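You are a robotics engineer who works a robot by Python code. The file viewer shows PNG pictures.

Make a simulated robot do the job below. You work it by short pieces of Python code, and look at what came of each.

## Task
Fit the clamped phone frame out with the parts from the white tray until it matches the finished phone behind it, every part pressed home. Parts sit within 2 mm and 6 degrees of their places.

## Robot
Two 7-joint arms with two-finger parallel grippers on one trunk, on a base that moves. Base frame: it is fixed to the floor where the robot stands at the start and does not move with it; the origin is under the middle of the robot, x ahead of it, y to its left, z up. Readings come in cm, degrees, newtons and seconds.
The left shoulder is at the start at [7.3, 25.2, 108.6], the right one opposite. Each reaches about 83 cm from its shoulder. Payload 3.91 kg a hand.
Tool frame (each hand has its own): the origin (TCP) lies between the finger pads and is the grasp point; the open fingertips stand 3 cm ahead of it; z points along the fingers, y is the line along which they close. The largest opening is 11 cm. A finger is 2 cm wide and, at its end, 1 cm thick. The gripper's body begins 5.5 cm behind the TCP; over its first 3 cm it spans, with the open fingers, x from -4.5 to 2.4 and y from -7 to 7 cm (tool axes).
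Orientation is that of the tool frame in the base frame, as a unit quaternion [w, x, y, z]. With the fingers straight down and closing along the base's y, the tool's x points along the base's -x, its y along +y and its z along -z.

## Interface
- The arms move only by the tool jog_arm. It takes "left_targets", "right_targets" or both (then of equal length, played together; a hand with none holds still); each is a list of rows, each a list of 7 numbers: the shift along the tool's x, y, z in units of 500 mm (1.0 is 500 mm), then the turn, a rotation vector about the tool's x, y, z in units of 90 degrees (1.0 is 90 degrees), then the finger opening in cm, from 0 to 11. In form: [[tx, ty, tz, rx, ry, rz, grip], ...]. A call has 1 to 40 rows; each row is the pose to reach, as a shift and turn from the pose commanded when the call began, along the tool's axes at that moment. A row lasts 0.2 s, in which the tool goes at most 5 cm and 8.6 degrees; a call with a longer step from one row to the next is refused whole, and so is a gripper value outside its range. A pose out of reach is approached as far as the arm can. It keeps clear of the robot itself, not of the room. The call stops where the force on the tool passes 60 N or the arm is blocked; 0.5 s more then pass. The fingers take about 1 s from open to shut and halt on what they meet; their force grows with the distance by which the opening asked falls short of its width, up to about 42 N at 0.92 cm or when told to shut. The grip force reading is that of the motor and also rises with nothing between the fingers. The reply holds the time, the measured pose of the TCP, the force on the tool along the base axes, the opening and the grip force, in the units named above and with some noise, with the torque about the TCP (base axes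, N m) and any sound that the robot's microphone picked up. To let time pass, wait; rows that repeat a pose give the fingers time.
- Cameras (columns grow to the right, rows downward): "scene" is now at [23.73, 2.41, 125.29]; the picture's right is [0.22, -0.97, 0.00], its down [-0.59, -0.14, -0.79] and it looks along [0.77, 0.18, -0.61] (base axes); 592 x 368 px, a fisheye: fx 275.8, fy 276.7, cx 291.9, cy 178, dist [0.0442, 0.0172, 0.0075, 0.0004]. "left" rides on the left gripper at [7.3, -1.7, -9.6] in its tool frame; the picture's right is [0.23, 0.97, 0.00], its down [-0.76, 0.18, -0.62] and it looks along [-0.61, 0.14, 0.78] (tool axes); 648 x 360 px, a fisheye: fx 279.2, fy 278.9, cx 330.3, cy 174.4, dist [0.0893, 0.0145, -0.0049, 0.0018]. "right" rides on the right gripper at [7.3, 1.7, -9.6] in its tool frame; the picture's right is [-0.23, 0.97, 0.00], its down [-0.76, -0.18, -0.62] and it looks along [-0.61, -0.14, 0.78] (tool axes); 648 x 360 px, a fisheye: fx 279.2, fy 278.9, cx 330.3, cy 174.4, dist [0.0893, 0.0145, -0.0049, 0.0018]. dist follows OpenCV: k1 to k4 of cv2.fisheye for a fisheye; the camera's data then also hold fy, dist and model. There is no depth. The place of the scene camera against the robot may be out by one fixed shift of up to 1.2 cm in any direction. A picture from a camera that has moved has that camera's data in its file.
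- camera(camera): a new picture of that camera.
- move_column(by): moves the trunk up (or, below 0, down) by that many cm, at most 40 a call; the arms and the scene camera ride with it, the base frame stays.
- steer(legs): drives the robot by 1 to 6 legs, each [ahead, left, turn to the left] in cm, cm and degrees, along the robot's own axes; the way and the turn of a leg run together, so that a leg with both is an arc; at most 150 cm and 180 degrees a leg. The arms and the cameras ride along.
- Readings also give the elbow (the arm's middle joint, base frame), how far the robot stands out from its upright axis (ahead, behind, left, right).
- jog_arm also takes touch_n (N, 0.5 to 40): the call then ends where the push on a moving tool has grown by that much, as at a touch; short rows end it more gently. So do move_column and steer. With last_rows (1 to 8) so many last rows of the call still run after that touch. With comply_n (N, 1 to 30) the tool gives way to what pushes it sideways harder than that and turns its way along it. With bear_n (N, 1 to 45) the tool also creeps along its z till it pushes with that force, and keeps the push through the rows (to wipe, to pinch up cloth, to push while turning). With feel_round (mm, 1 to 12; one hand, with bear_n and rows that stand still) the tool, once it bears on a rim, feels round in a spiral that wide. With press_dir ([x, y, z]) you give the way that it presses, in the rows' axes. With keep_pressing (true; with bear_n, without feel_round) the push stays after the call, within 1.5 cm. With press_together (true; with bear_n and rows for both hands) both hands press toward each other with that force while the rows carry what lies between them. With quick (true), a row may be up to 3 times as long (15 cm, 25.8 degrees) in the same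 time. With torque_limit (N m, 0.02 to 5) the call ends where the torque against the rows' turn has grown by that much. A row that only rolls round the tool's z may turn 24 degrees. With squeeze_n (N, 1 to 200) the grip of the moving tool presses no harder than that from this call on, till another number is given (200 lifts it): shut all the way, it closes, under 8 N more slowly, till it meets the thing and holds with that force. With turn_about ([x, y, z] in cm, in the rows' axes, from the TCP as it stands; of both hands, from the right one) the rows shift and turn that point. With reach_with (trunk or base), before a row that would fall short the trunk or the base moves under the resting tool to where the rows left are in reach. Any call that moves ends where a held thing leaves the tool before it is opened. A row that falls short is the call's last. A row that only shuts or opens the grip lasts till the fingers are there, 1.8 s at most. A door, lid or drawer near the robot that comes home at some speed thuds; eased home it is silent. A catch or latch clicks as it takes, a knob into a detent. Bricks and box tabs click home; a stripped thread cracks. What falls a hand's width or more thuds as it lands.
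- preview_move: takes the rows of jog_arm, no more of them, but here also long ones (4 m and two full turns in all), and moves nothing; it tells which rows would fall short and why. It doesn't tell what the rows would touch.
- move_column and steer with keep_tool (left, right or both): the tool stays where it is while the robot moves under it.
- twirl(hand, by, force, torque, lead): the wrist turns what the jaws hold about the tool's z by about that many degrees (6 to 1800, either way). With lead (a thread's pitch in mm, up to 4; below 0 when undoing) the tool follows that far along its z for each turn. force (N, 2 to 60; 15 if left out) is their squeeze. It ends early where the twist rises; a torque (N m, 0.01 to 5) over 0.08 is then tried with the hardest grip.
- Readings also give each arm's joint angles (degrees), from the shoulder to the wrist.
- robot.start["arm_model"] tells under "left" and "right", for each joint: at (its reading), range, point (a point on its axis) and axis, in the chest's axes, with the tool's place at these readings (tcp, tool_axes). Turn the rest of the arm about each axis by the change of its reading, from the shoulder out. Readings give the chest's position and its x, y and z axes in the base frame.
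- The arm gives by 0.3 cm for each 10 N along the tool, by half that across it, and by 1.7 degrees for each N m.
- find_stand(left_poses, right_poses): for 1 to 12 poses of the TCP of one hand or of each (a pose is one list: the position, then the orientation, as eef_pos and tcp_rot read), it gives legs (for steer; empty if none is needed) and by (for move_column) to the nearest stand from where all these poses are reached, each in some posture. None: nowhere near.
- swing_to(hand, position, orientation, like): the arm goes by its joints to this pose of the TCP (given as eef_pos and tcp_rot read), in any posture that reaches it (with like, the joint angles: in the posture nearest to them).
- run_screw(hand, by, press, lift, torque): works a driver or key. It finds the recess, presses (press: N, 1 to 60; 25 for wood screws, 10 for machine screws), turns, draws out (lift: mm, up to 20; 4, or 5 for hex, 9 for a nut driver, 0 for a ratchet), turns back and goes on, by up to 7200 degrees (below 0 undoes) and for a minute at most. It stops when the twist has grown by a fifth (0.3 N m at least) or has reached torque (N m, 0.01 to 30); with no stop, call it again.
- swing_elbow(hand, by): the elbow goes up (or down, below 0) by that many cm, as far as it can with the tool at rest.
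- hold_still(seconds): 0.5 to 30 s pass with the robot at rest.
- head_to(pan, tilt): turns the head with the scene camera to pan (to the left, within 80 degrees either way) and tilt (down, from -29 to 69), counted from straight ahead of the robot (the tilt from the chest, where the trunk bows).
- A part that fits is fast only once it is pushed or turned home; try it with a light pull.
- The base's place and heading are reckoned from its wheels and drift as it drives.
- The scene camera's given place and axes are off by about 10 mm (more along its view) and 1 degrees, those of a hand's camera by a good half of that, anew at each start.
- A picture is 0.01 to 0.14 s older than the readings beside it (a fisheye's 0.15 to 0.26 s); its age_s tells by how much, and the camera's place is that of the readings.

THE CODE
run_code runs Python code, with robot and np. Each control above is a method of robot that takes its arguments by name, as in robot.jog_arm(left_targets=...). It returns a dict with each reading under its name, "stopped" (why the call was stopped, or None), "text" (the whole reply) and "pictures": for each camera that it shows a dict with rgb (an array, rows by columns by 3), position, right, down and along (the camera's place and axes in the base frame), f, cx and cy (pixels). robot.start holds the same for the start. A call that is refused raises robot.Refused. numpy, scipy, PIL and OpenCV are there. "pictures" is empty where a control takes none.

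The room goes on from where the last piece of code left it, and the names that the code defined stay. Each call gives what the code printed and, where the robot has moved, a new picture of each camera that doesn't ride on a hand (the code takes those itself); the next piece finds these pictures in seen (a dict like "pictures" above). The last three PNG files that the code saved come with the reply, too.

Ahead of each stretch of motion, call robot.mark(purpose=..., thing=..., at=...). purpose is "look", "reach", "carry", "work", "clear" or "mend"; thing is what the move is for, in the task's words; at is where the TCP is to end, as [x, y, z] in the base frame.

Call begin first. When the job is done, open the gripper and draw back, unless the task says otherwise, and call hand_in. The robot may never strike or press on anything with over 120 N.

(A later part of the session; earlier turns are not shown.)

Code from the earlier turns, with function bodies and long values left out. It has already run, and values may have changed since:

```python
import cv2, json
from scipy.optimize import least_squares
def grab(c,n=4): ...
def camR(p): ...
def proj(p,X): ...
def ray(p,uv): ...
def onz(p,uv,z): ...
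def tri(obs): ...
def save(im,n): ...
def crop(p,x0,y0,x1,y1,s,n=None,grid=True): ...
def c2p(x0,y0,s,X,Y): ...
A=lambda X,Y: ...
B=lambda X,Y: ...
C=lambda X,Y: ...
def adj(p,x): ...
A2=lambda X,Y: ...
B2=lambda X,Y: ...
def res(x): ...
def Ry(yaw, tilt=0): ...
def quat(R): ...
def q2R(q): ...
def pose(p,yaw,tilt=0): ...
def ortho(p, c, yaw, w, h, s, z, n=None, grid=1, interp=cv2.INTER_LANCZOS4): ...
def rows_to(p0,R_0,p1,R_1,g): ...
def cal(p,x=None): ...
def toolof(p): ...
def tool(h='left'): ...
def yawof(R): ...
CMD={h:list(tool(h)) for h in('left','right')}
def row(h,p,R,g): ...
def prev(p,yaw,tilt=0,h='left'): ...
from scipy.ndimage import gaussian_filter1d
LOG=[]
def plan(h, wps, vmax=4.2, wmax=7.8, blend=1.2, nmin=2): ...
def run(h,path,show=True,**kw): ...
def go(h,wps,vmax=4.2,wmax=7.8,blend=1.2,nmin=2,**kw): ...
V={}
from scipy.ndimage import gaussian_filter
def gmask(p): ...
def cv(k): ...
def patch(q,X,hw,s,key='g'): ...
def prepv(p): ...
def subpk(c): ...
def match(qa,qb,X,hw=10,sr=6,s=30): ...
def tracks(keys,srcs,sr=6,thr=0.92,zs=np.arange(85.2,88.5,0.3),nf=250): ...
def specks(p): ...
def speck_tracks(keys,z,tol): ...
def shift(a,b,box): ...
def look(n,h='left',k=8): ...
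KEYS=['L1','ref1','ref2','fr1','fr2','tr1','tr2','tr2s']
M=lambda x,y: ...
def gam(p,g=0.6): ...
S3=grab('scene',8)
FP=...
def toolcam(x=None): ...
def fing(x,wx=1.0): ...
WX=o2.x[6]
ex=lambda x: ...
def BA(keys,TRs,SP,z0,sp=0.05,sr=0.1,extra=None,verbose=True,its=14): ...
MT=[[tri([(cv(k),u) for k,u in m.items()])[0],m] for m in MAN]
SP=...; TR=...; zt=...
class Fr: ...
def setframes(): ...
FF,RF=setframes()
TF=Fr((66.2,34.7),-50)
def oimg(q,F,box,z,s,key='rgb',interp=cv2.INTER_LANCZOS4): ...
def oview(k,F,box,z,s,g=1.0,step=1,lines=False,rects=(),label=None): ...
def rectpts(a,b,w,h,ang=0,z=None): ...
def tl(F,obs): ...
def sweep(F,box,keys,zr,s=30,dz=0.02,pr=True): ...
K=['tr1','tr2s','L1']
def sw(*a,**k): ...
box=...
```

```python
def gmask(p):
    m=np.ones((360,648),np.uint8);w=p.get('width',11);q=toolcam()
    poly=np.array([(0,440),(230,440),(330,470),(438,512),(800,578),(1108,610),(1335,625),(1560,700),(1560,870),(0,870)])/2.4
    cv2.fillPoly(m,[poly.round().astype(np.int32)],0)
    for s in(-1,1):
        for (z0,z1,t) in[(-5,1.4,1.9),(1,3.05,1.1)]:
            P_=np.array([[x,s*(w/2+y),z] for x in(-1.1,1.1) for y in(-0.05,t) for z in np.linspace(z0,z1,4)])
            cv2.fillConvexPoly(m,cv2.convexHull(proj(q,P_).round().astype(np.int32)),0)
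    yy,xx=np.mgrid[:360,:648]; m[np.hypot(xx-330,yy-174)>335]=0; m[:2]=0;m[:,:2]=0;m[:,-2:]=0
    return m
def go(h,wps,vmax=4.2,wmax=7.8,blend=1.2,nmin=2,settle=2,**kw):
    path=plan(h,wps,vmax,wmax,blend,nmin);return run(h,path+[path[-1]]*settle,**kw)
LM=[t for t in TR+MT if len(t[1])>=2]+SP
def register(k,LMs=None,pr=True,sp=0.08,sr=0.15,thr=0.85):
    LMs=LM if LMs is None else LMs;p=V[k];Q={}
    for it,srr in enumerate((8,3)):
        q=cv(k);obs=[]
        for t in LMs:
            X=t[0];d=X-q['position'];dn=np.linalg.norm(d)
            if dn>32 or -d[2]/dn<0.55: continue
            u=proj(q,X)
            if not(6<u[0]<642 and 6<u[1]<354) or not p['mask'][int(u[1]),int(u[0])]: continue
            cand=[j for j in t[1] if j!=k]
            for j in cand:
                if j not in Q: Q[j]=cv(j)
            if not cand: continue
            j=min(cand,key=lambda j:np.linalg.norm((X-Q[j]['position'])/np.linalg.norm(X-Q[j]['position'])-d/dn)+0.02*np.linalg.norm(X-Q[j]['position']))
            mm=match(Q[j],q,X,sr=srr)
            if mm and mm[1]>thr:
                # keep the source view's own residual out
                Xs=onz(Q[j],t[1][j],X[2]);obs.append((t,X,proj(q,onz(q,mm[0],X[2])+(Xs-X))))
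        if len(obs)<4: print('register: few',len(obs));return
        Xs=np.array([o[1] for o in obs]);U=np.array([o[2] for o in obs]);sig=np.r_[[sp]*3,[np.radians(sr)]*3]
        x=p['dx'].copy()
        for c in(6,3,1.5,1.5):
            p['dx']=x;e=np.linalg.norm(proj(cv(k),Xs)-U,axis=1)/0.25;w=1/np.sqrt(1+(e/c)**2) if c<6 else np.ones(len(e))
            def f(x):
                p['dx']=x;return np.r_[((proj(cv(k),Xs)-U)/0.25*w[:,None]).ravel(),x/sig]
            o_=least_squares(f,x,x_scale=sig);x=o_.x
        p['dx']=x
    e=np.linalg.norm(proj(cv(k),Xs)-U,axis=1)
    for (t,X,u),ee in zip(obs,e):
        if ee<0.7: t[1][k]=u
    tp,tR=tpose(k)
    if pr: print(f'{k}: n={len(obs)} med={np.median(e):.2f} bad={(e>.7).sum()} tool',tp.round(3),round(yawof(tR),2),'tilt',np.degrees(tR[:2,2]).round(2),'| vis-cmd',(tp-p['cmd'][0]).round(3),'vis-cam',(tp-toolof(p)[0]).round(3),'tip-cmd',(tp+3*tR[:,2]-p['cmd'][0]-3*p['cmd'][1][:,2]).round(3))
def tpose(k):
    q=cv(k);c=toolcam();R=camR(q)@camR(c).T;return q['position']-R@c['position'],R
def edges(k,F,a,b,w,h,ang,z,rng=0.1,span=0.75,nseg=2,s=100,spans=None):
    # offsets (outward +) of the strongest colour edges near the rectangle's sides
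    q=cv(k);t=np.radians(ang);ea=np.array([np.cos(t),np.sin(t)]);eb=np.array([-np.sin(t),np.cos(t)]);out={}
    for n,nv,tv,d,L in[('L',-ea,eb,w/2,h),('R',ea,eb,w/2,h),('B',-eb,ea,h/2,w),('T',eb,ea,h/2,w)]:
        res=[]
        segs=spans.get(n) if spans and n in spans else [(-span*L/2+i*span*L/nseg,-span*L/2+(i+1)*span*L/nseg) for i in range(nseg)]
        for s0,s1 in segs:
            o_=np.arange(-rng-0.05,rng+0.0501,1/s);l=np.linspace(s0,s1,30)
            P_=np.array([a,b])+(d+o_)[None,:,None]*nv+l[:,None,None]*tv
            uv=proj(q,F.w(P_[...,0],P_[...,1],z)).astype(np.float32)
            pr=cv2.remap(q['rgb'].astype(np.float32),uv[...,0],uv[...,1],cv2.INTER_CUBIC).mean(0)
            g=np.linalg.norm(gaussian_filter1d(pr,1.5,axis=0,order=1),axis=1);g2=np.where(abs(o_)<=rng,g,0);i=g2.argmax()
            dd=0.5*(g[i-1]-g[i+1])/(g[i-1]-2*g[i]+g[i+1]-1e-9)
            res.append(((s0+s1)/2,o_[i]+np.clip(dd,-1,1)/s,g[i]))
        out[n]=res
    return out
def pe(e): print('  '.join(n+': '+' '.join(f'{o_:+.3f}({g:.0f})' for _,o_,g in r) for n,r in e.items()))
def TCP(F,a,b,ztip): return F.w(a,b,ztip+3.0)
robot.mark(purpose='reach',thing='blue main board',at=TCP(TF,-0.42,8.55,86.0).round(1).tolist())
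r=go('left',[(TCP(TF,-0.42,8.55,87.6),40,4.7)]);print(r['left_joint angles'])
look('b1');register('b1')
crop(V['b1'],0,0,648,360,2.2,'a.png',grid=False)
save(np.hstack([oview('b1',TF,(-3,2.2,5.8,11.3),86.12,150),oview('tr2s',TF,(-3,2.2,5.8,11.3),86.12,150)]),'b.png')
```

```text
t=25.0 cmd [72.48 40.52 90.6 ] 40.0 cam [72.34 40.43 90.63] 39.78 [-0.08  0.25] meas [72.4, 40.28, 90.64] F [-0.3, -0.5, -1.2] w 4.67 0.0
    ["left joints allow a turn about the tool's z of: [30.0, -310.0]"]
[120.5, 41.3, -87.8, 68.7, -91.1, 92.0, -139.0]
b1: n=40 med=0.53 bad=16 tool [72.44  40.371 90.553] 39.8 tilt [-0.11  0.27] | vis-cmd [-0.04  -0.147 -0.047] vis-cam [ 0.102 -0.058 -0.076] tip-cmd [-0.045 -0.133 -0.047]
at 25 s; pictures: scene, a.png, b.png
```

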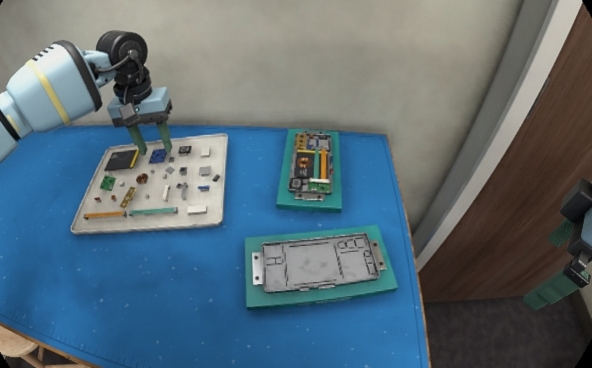

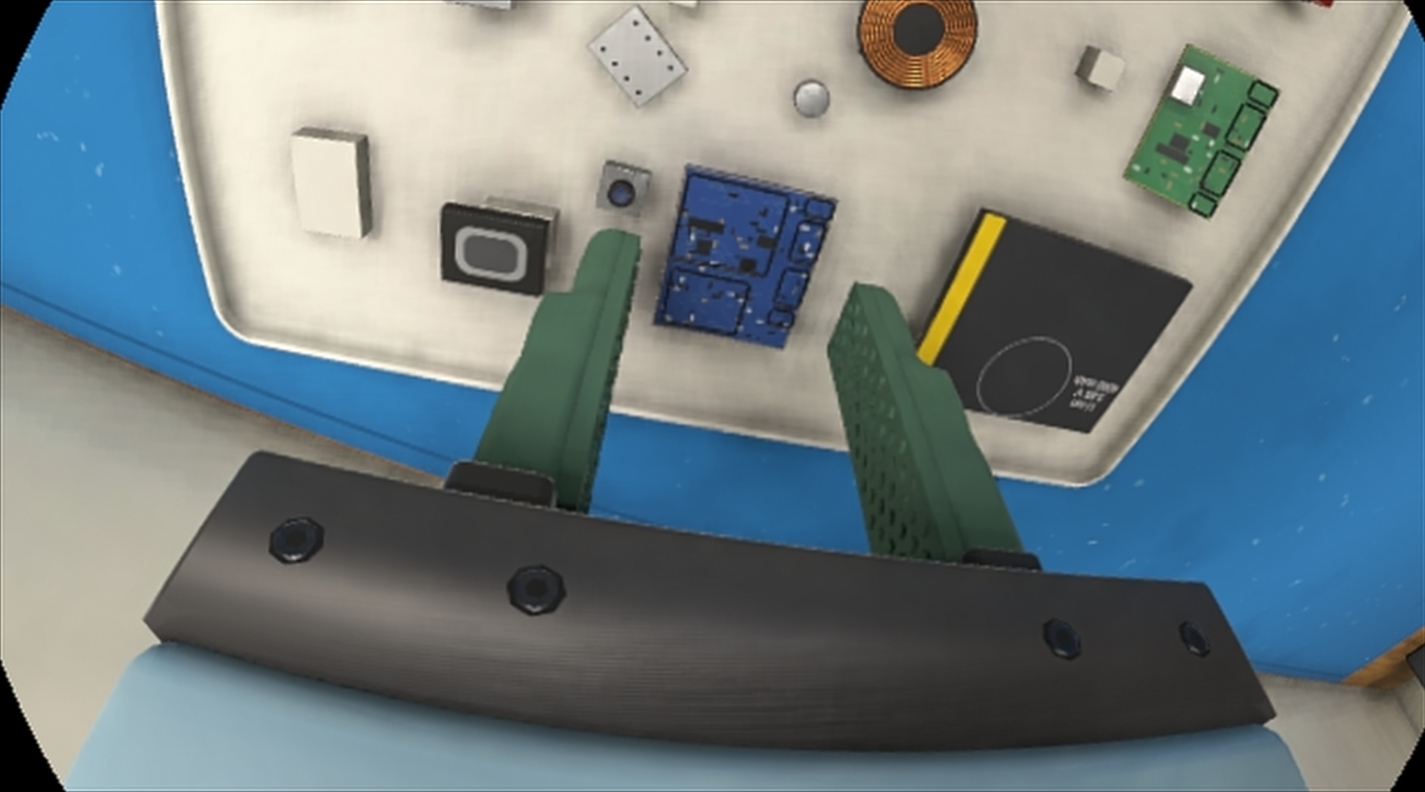

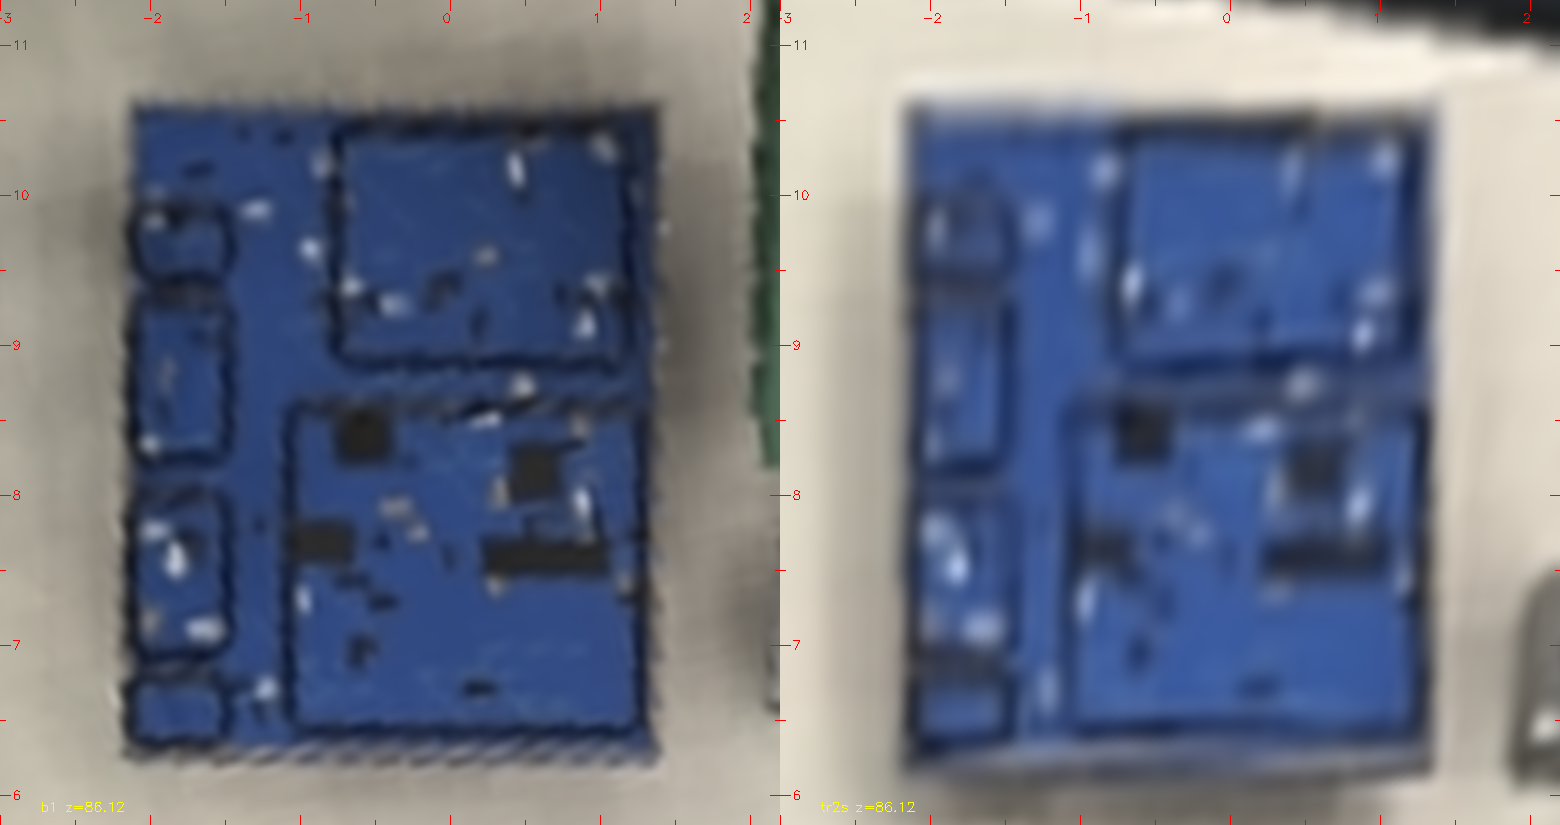

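```python
KEYS=KEYS+['b1']
TRb=tracks(['L1','tr1','tr2s','b1'],['b1'],sr=4,thr=0.85,zs=np.arange(84.8,87,0.1),nf=300);print(len(TRb))
SP=speck_tracks(KEYS,zt,0.2)
TR=TR+TRb
zt=BA(KEYS,TR+MT,SP,zt,extra=ex);FF,RF=setframes();LM=TR+MT+SP
print(FF.o,FF.ang,RF.o,RF.ang,tpose('b1')[0],V['b1']['cmd'][0])
print(sw(TF,(-1.8,1.1,6.8,10.3),['b1','tr2s','tr1','L1'],(85.8,86.5),dz=0.01))
for k in['b1','tr2s','tr1']: pe(edges(k,TF,-0.39,8.43,3.5,4.25,0,86.12,rng=0.14))
save(np.hstack([oview('b1',TF,(-2.6,1.9,5.9,10.9),86.12,170,g=0.7,rects=[(-0.39,8.43,3.5,4.25,0)]),oview('ref2',RF,(2.6,7.1,-3.7,1.3),87.07,170,g=0.7,rects=[(4.8,-1.19,3.5,4.25,0)])]),'a.png')
save(np.hstack([oview('ref1',RF,(2.6,7.1,-3.7,1.3),87.07,170,g=0.7,rects=[(4.8,-1.19,3.5,4.25,0)]),oview('fr1',FF,(2.6,7.1,-3.7,1.3),87.01,170,g=0.7,rects=[(4.8,-1.19,3.5,4.25,0)])]),'b.png')
```

```text
104
cal [-0.444 -0.021  0.888] [-0.14  0.66 -0.15] zt 84.942 sd [0.025 0.022 0.027] [0.079 0.089 0.084] 0.058
L1 277 med 0.18 bad 3 [-0.034  0.037 -0.014] [-0.01  0.05  0.01]
ref1 233 med 0.06 bad 0 [-0.16   0.078  0.006] [ 0.09 -0.07 -1.17]
ref2 215 med 0.05 bad 2 [0.137 0.427 0.171] [0.06 0.04 0.08]
fr1 153 med 0.1 bad 2 [ 0.203  0.051 -0.102] [ 0.1  -0.2  -0.09]
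fr2 68 med 0.09 bad 1 [ 0.243 -0.178 -0.03 ] [0.16 0.15 0.83]
tr1 242 med 0.12 bad 10 [ 0.007 -0.582 -0.035] [-0.06  0.06 -0.03]
tr2 146 med 0.08 bad 4 [ 0.218 -0.324 -0.006] [-0.01 -0.1  -0.1 ]
tr2s 226 med 0.1 bad 8 [-0.029  0.013  0.053] [ 0.02 -0.05 -0.02]
b1 134 med 0.08 bad 1 [ 0.05  -0.04  -0.033] [-0.01  0.02  0.02]
[69.84012497  0.48114948] -51.0981327995457 [87.23062298 11.767844  ] 27.512881517865257 [72.38250845 40.39001564 90.59389919] [72.47970919 40.51757273 90.6       ]
{'b1/tr2s': (86.18, 0.85), 'b1/tr1': (86.17, 0.8), 'b1/L1': (86.07, 0.65), 'tr2s/tr1': (86.18, 0.82), 'tr2s/L1': (86.19, 0.74), 'tr1/L1': (86.19, 0.74)}
L: +0.095(18) +0.086(14)  R: -0.075(13) -0.047(7)  B: +0.127(12) +0.130(11)  T: +0.012(8) -0.001(9)
L: +0.062(13) +0.041(12)  R: -0.029(16) -0.022(15)  B: -0.077(8) -0.059(4)  T: +0.018(10) +0.053(14)
L: +0.136(11) +0.140(15)  R: -0.116(5) -0.150(5)  B: -0.054(7) -0.063(4)  T: +0.023(10) +0.064(13)
at 25 s; pictures: a.png, b.png
```

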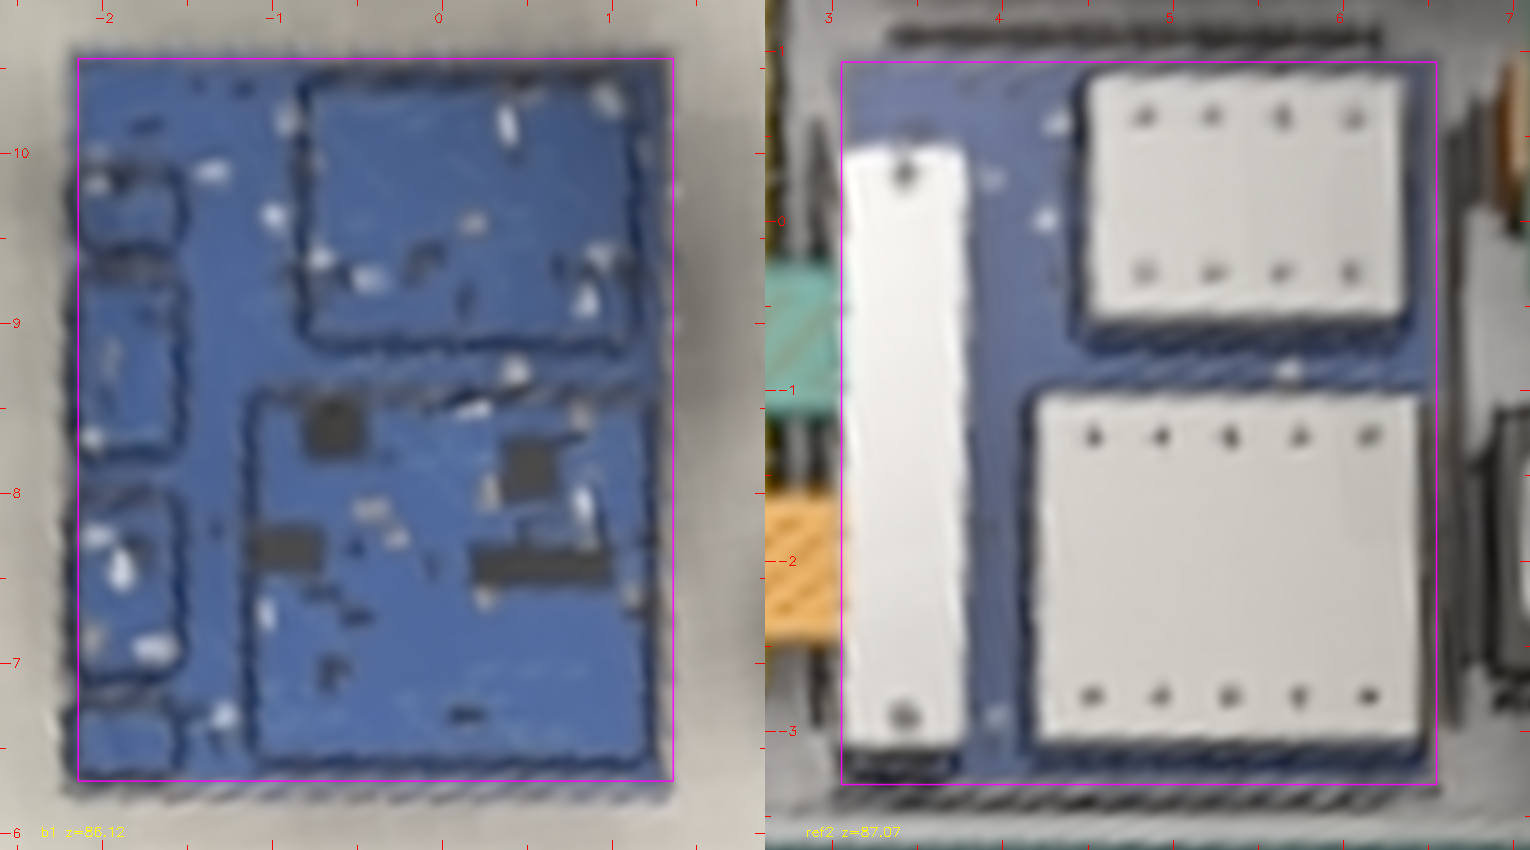

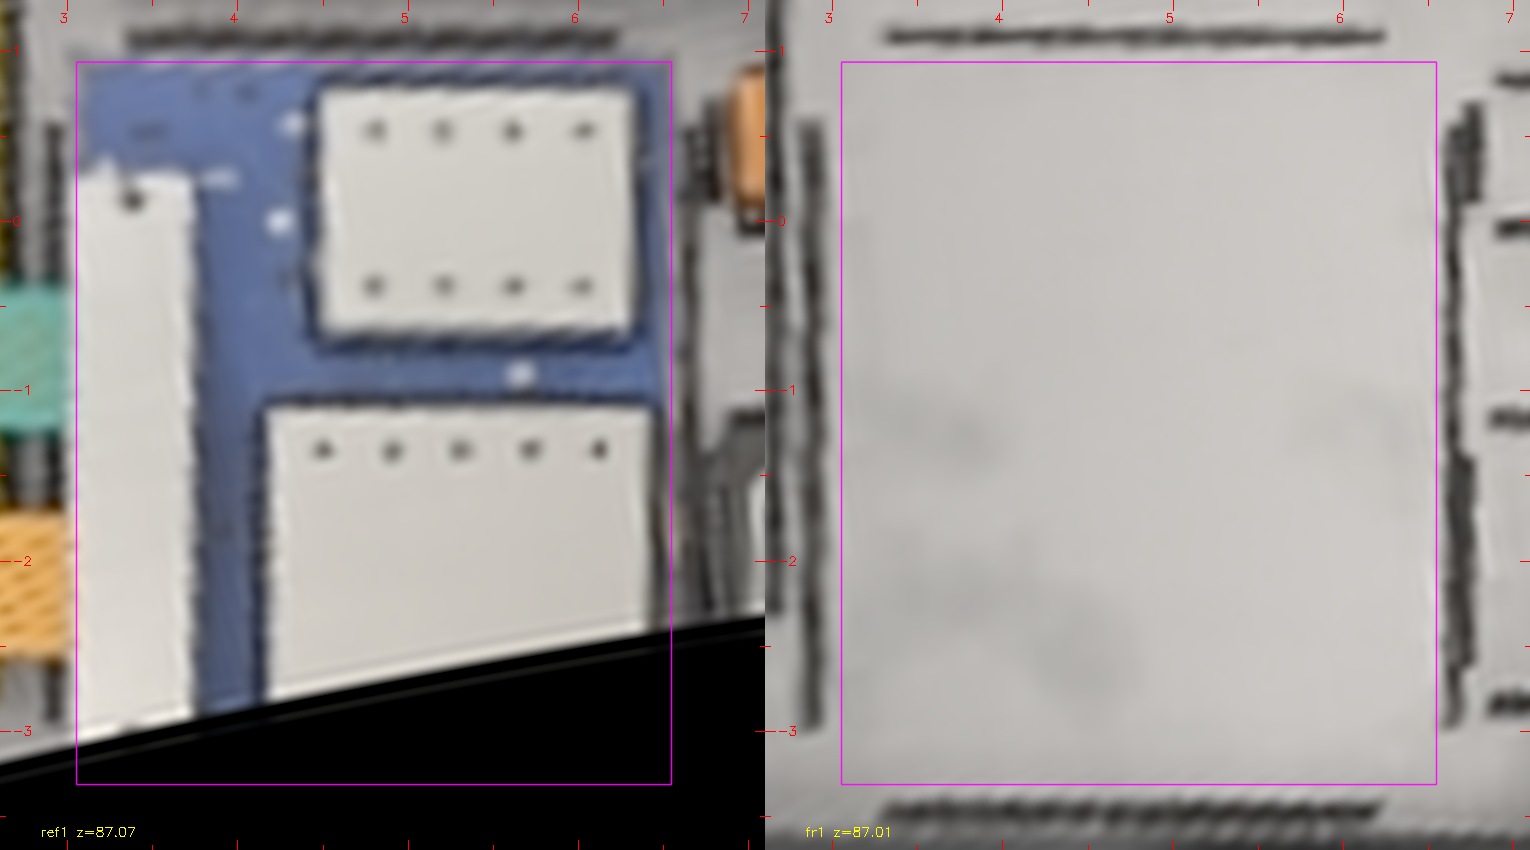

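```python
def off(k):
    tp,tR=tpose(k);c,cR=V[k]['cmd'];return tp+3*tR[:,2]-c-3*cR[:,2],(yawof(tR)-yawof(cR)+180)%360-180
def tipl(k,F):
    tp,tR=tpose(k);return F.l(tp+3*tR[:,2]).round(3),round((yawof(tR)-F.ang-90+180)%360-180,2)
d,dy=off('b1');print(d,dy)
r=go('left',[(TCP(TF,-0.455,8.39,86.02)-d,40-dy,4.7)],vmax=0.8)
look('b2');register('b2');print(tipl('b2',TF))
save(np.hstack([oview('b2',TF,(-4,3,5.5,11.3),86.18,110,rects=[(-0.455,8.39,3.5,4.3,0)])]),'a.png')
```

```text
[-0.10286955 -0.11475584 -0.00606814] -0.19960354277350234
t=26.3 cmd [72.44 40.56 89.03] 40.2 cam [72.46 40.49 89.03] 40.13 [ 0.14 -0.08] meas [72.36, 40.61, 89.06] F [0.6, 1.0, 1.0] w 4.67 0.0
    ["left joints allow a turn about the tool's z of: [30.0, -310.0]"]
b2: n=108 med=0.16 bad=14 tool [72.447 40.484 89.105] 40.07 tilt [0.14 0.08] | vis-cmd [ 0.01  -0.072  0.079] vis-cam [-0.012 -0.008  0.073] tip-cmd [ 0.017 -0.068  0.079]
(array([-0.414,  8.512, 86.105]), np.float64(0.07))
at 26 s; pictures: scene, a.png
```

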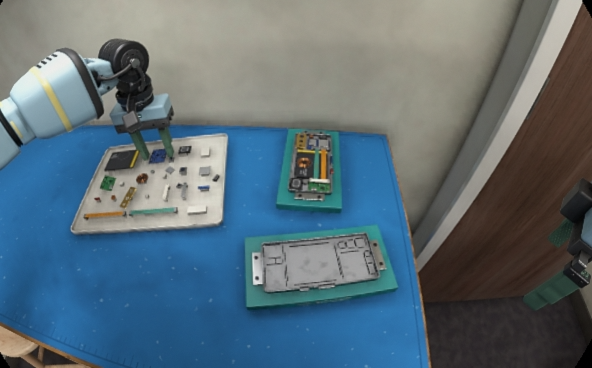

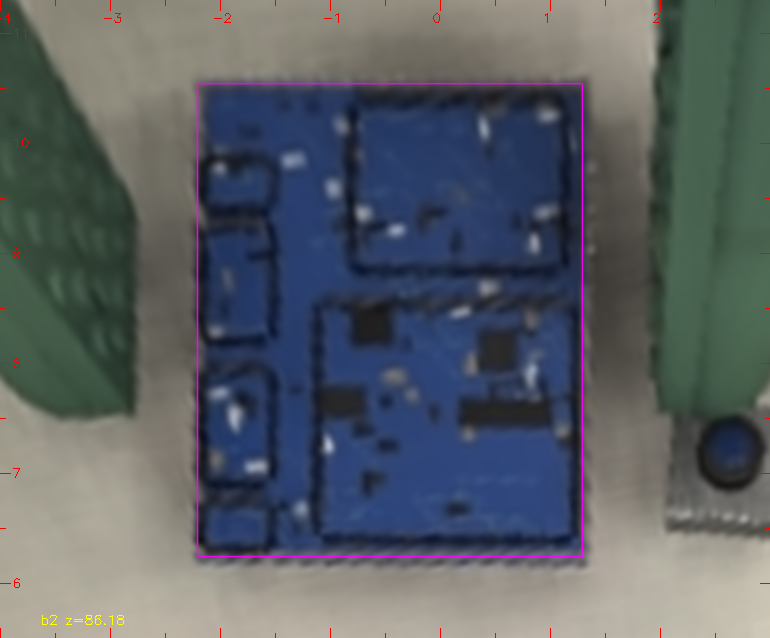

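```python
r=robot.hold_still(seconds=0.5);LOG.append(('left',CMD['left'][0].copy(),CMD['left'][1].copy(),*tool(),r))
look('b3');register('b3');print(tipl('b3',TF),r['left_eef_pos'],r['left_wrist_force'],V['b2']['age_s'],V['b3']['age_s'])
```

```text
b3: n=112 med=0.17 bad=15 tool [72.433 40.495 89.075] 40.06 tilt [0.15 0.09] | vis-cmd [-0.005 -0.062  0.049] vis-cam [-0.023  0.004  0.044] tip-cmd [ 0.003 -0.057  0.049]
(array([-0.431,  8.508, 86.075]), np.float64(0.06)) [72.35, 40.61, 89.06] [-0.3, 0.7, 0.2] 0.228 0.24
at 27 s; pictures: scene
```

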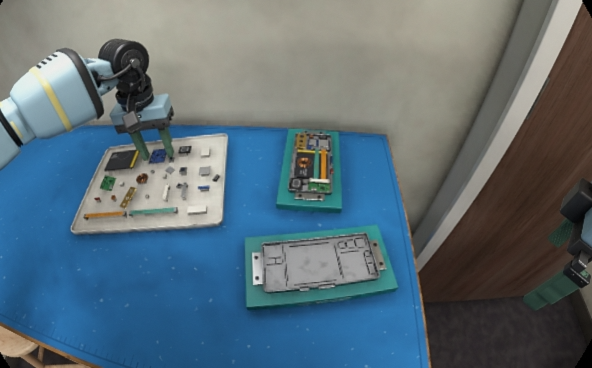

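```python
def grip(g,n=1,h='left',settle=0,**kw):
    return run(h,[(CMD[h][0],CMD[h][1],g)]*(n+settle),**kw)
p_=CMD['left'][0]+[0,0,-0.05];R_=CMD['left'][1]
r=run('left',[(p_,R_,4.7),(p_,R_,4.2),(p_,R_,0),(p_,R_,0),(p_,R_,0)],squeeze_n=10)
look('b4');register('b4');print(tipl('b4',TF))
save(np.hstack([oview('b4',TF,(-4,3,5.5,11.3),86.18,160,rects=[(-0.455,8.39,3.5,4.3,0)])]),'a.png')
```

```text
t=28.7 cmd [72.44 40.56 88.98] 40.2 cam [72.35 40.59 89.01] 40.08 [0.22 0.01] meas [72.31, 40.7, 89.03] F [-0.7, 1.3, 3.1] w 3.54 11.2
    ["left joints allow a turn about the tool's z of: [30.0, -310.0]"]
b4: n=99 med=0.62 bad=42 tool [72.445 40.51  89.018] 40.13 tilt [-0.13 -0.05] | vis-cmd [ 0.008 -0.046  0.042] vis-cam [ 0.097 -0.082  0.01 ] tip-cmd [ 0.001 -0.049  0.042]
(array([-0.439,  8.512, 86.018]), np.float64(0.13))
at 29 s; pictures: scene, a.png
```

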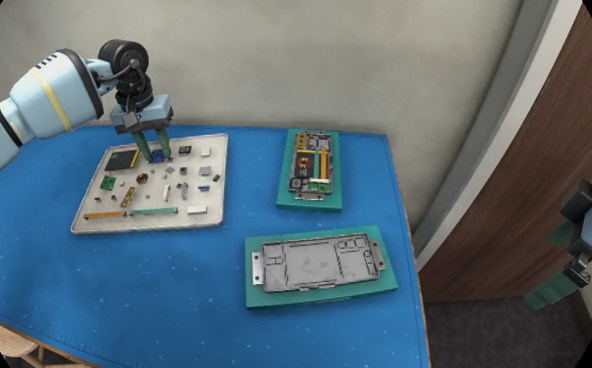

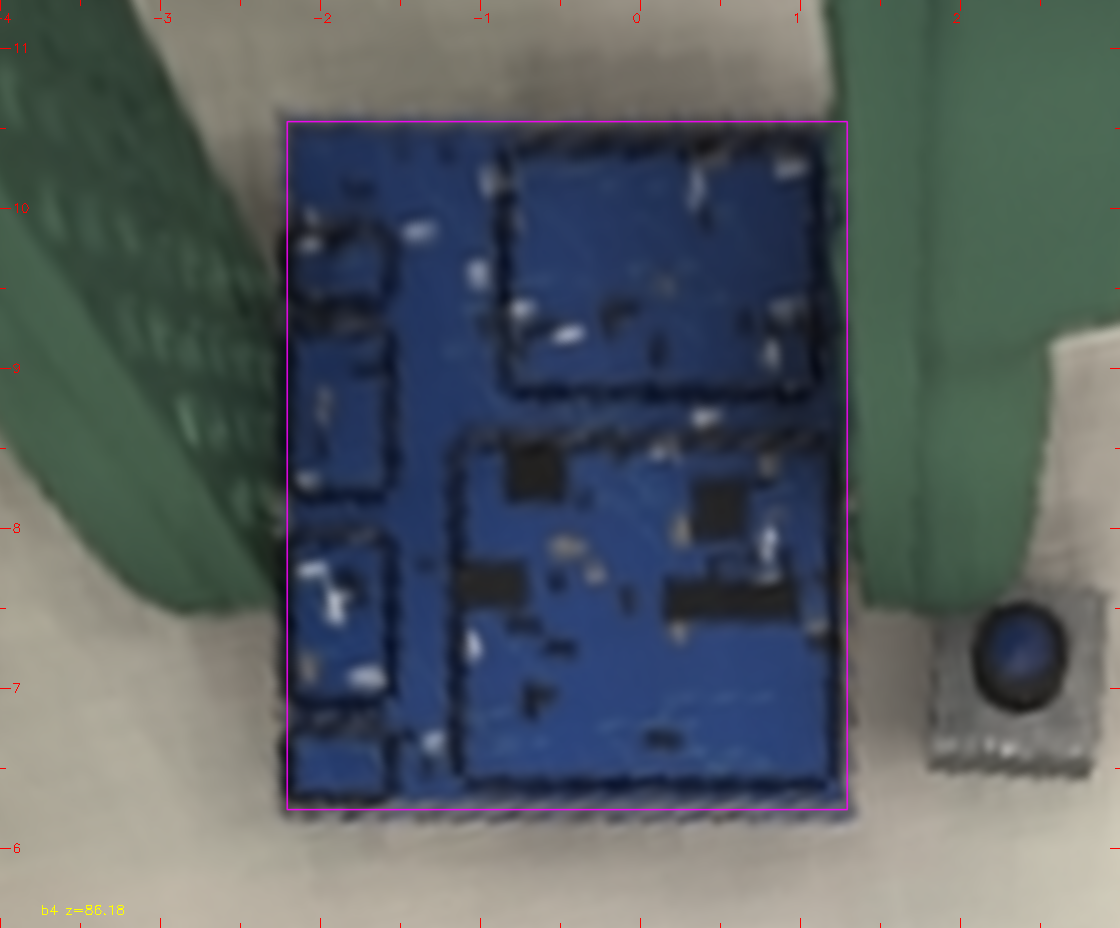

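```python
def notin(F,boxes,L=None):
    out=[]
    for t in (LM if L is None else L):
        a,b,z=F.l(t[0])
        if not any(b_[0]<a<b_[1] and b_[2]<b<b_[3] for b_ in boxes): out.append(t)
    return out
for t in LM: t[1].pop('b4',None)
LM=notin(TF,[(-2.7,3.8,5.8,11)])
register('b4');print(tipl('b4',TF))
print(sw(TF,(2.3,3.0,6.85,7.6),['b1','b3','tr1','tr2s','L1'],(85.5,86.4),dz=0.02))
save(np.hstack([oview(k,TF,(1.3,3.8,5.9,8.4),86.0,150) for k in['b1','b3','b4','tr1']]),'a.png')
save(np.hstack([crop(V[k],250,50,370,150,6) for k in['b3','b4']]),'b.png')
```

```text
b4: n=74 med=0.18 bad=13 tool [72.385 40.552 89.014] 40.09 tilt [0.19 0.03] | vis-cmd [-0.052 -0.005  0.038] vis-cam [ 0.037 -0.04   0.006] tip-cmd [-0.042 -0.003  0.038]
(array([-0.501,  8.508, 86.014]), np.float64(0.09))
{'b1/b3': (85.84, 0.93), 'b1/tr1': (85.88, 0.87), 'b1/tr2s': (85.86, 0.86), 'b1/L1': (85.88, 0.67), 'b3/tr1': (85.88, 0.82), 'b3/tr2s': (85.86, 0.83), 'b3/L1': (85.88, 0.69), 'tr1/tr2s': (85.9, 0.72), 'tr1/L1': (85.7, 0.8), 'tr2s/L1': (85.72, 0.83)}
at 29 s; pictures: a.png, b.png
```

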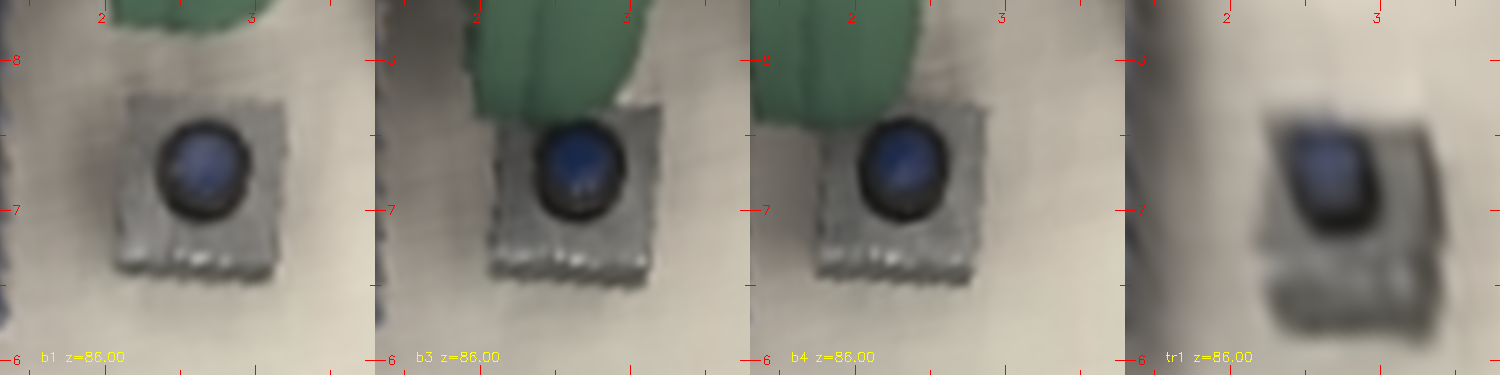

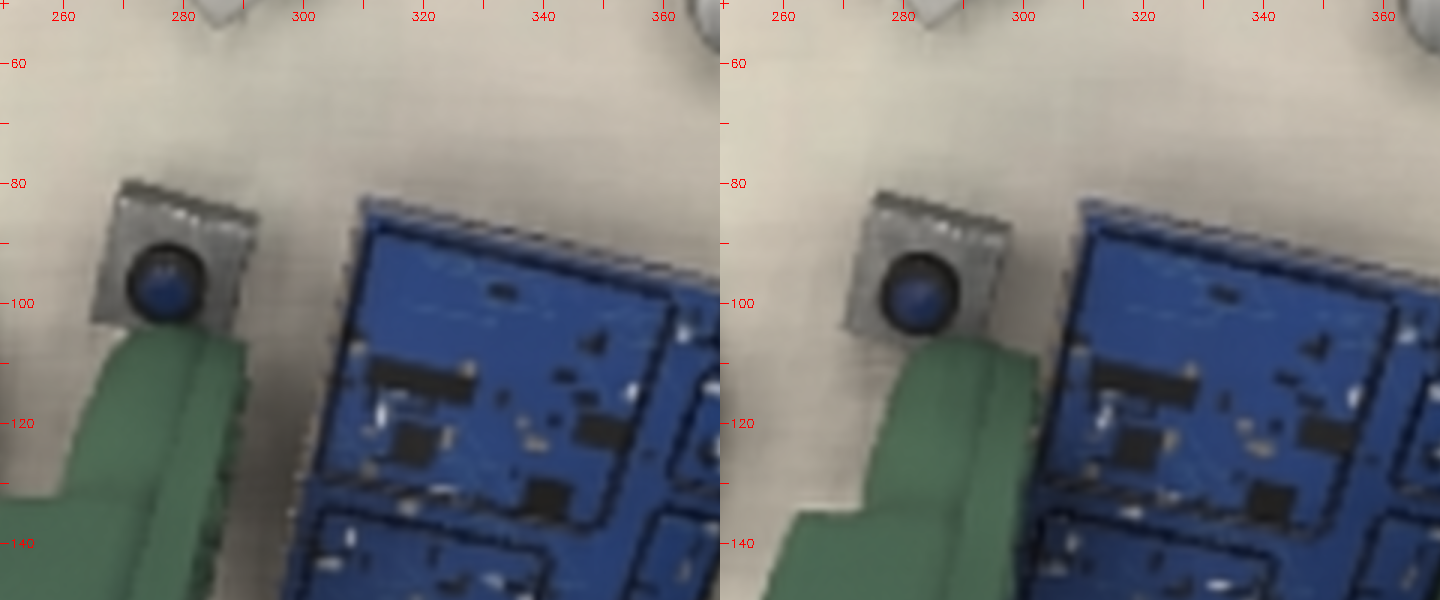

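```python
a=crop(gam(V['b1']),255,90,315,170,12);b=crop(gam(V['b1']),360,110,420,190,12);save(np.hstack([a,b]),'a.png')
r=robot.camera(camera='scene');S4=grab('scene',8);crop(gam(S4),115,120,195,180,18,'b.png')
q=toolcam()
for w in(11.01,4.67):
    print([proj(q,[a*WX,s*w/2,3]).round(1).tolist() for s in(-1,1) for a in(1,-1)])
print([u.round(1).tolist() for _,u in FP])
```

```text
[[225.5, 94.3], [224.2, 128.8], [442.6, 141.2], [427.5, 169.1]]
[[292.2, 106.8], [286.1, 140.3], [386.9, 127.4], [374.5, 157.9]]
[[225.2, 94.1], [224.5, 128.9], [442.5, 141.5], [427.6, 168.9]]
at 29 s; pictures: a.png, b.png
```

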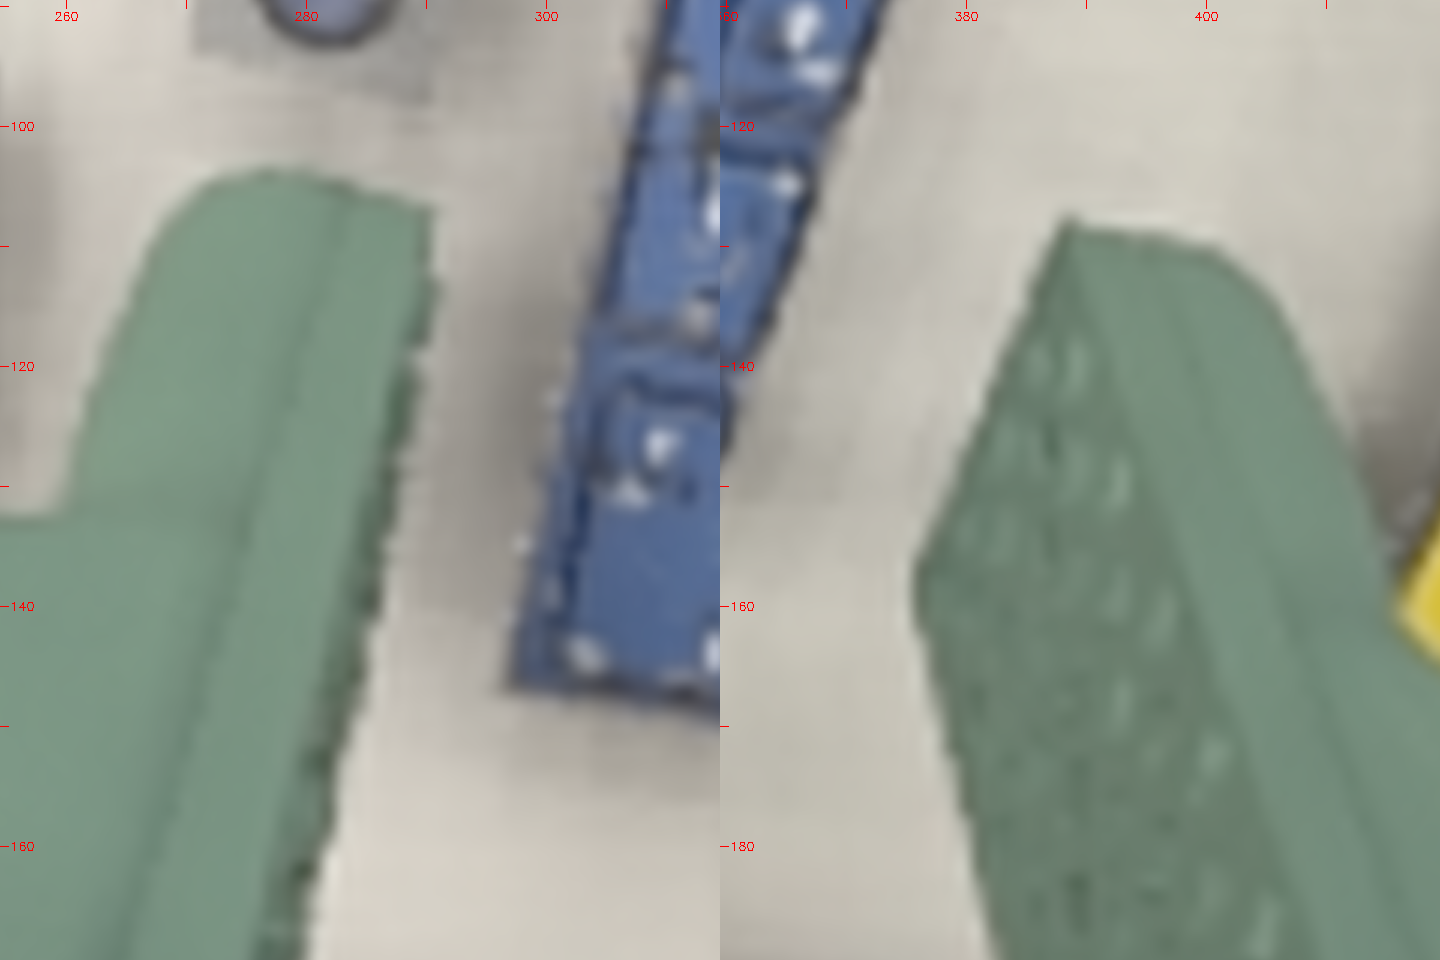

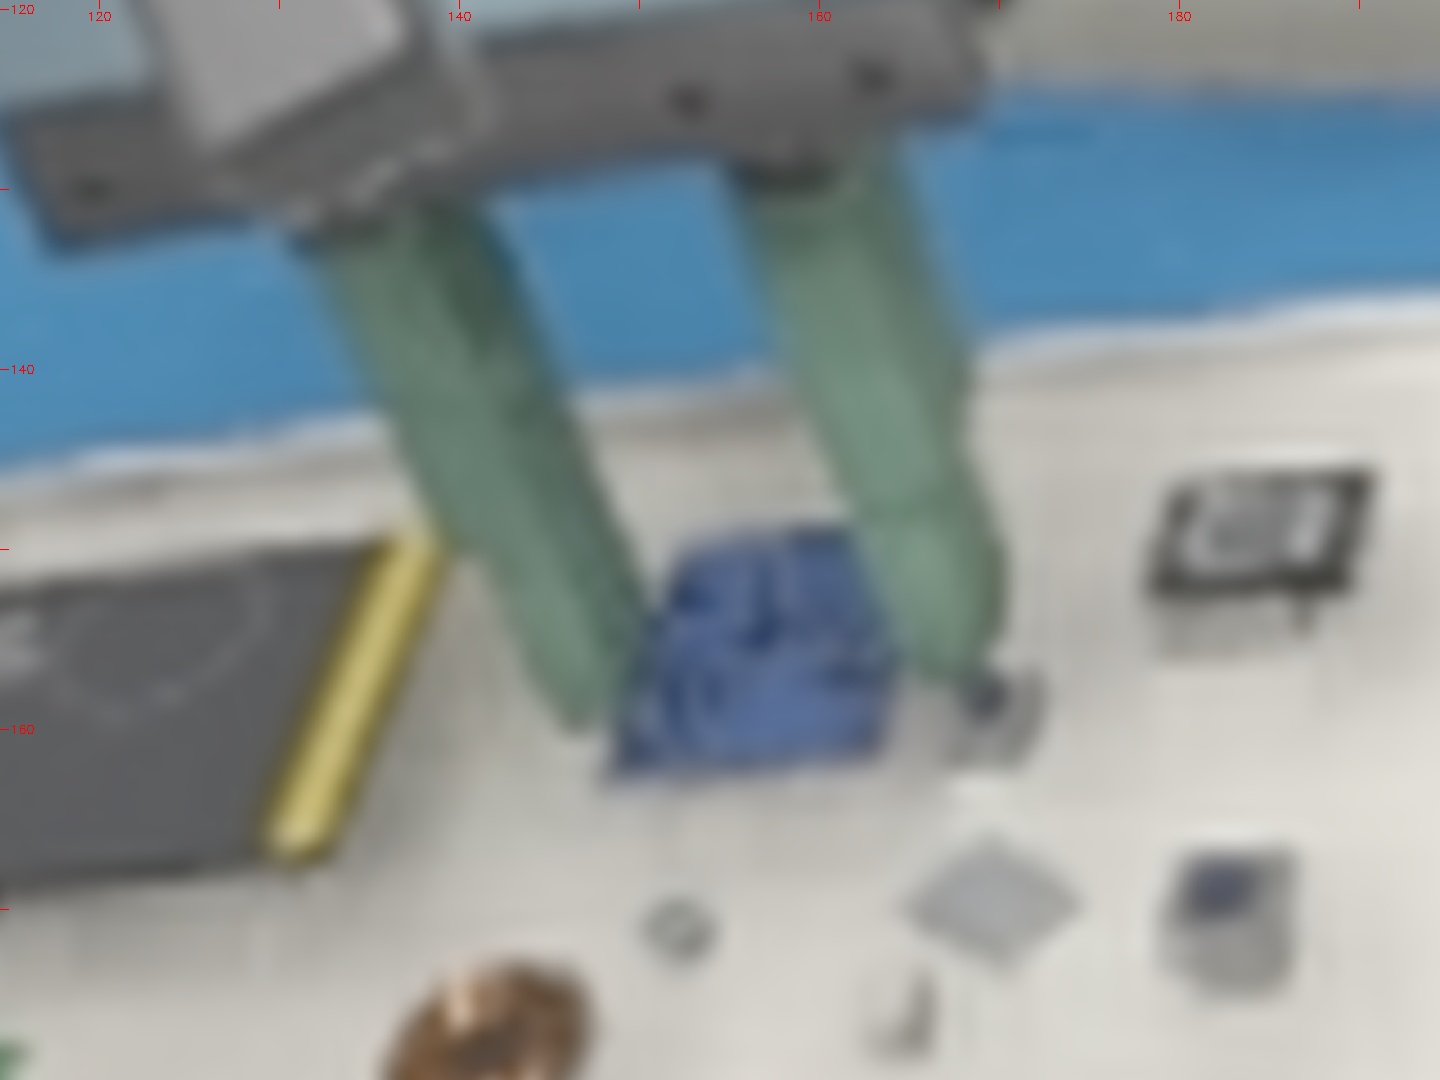

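```python
a=crop(gam(V['b3']),255,90,315,170,12);b=crop(gam(V['b3']),360,110,420,190,12);save(np.hstack([a,b]),'a.png')
a=crop(gam(V['b4']),255,90,315,170,12);b=crop(gam(V['b4']),360,110,420,190,12);save(np.hstack([a,b]),'b.png')
print([proj(q,[a*WX,s*3.54/2,3]).round(1).tolist() for s in(-1,1) for a in(1,-1)])
```

```text
[[304.1, 109.2], [297.1, 142.5], [376.1, 124.9], [364.3, 155.8]]
at 29 s; pictures: a.png, b.png
```

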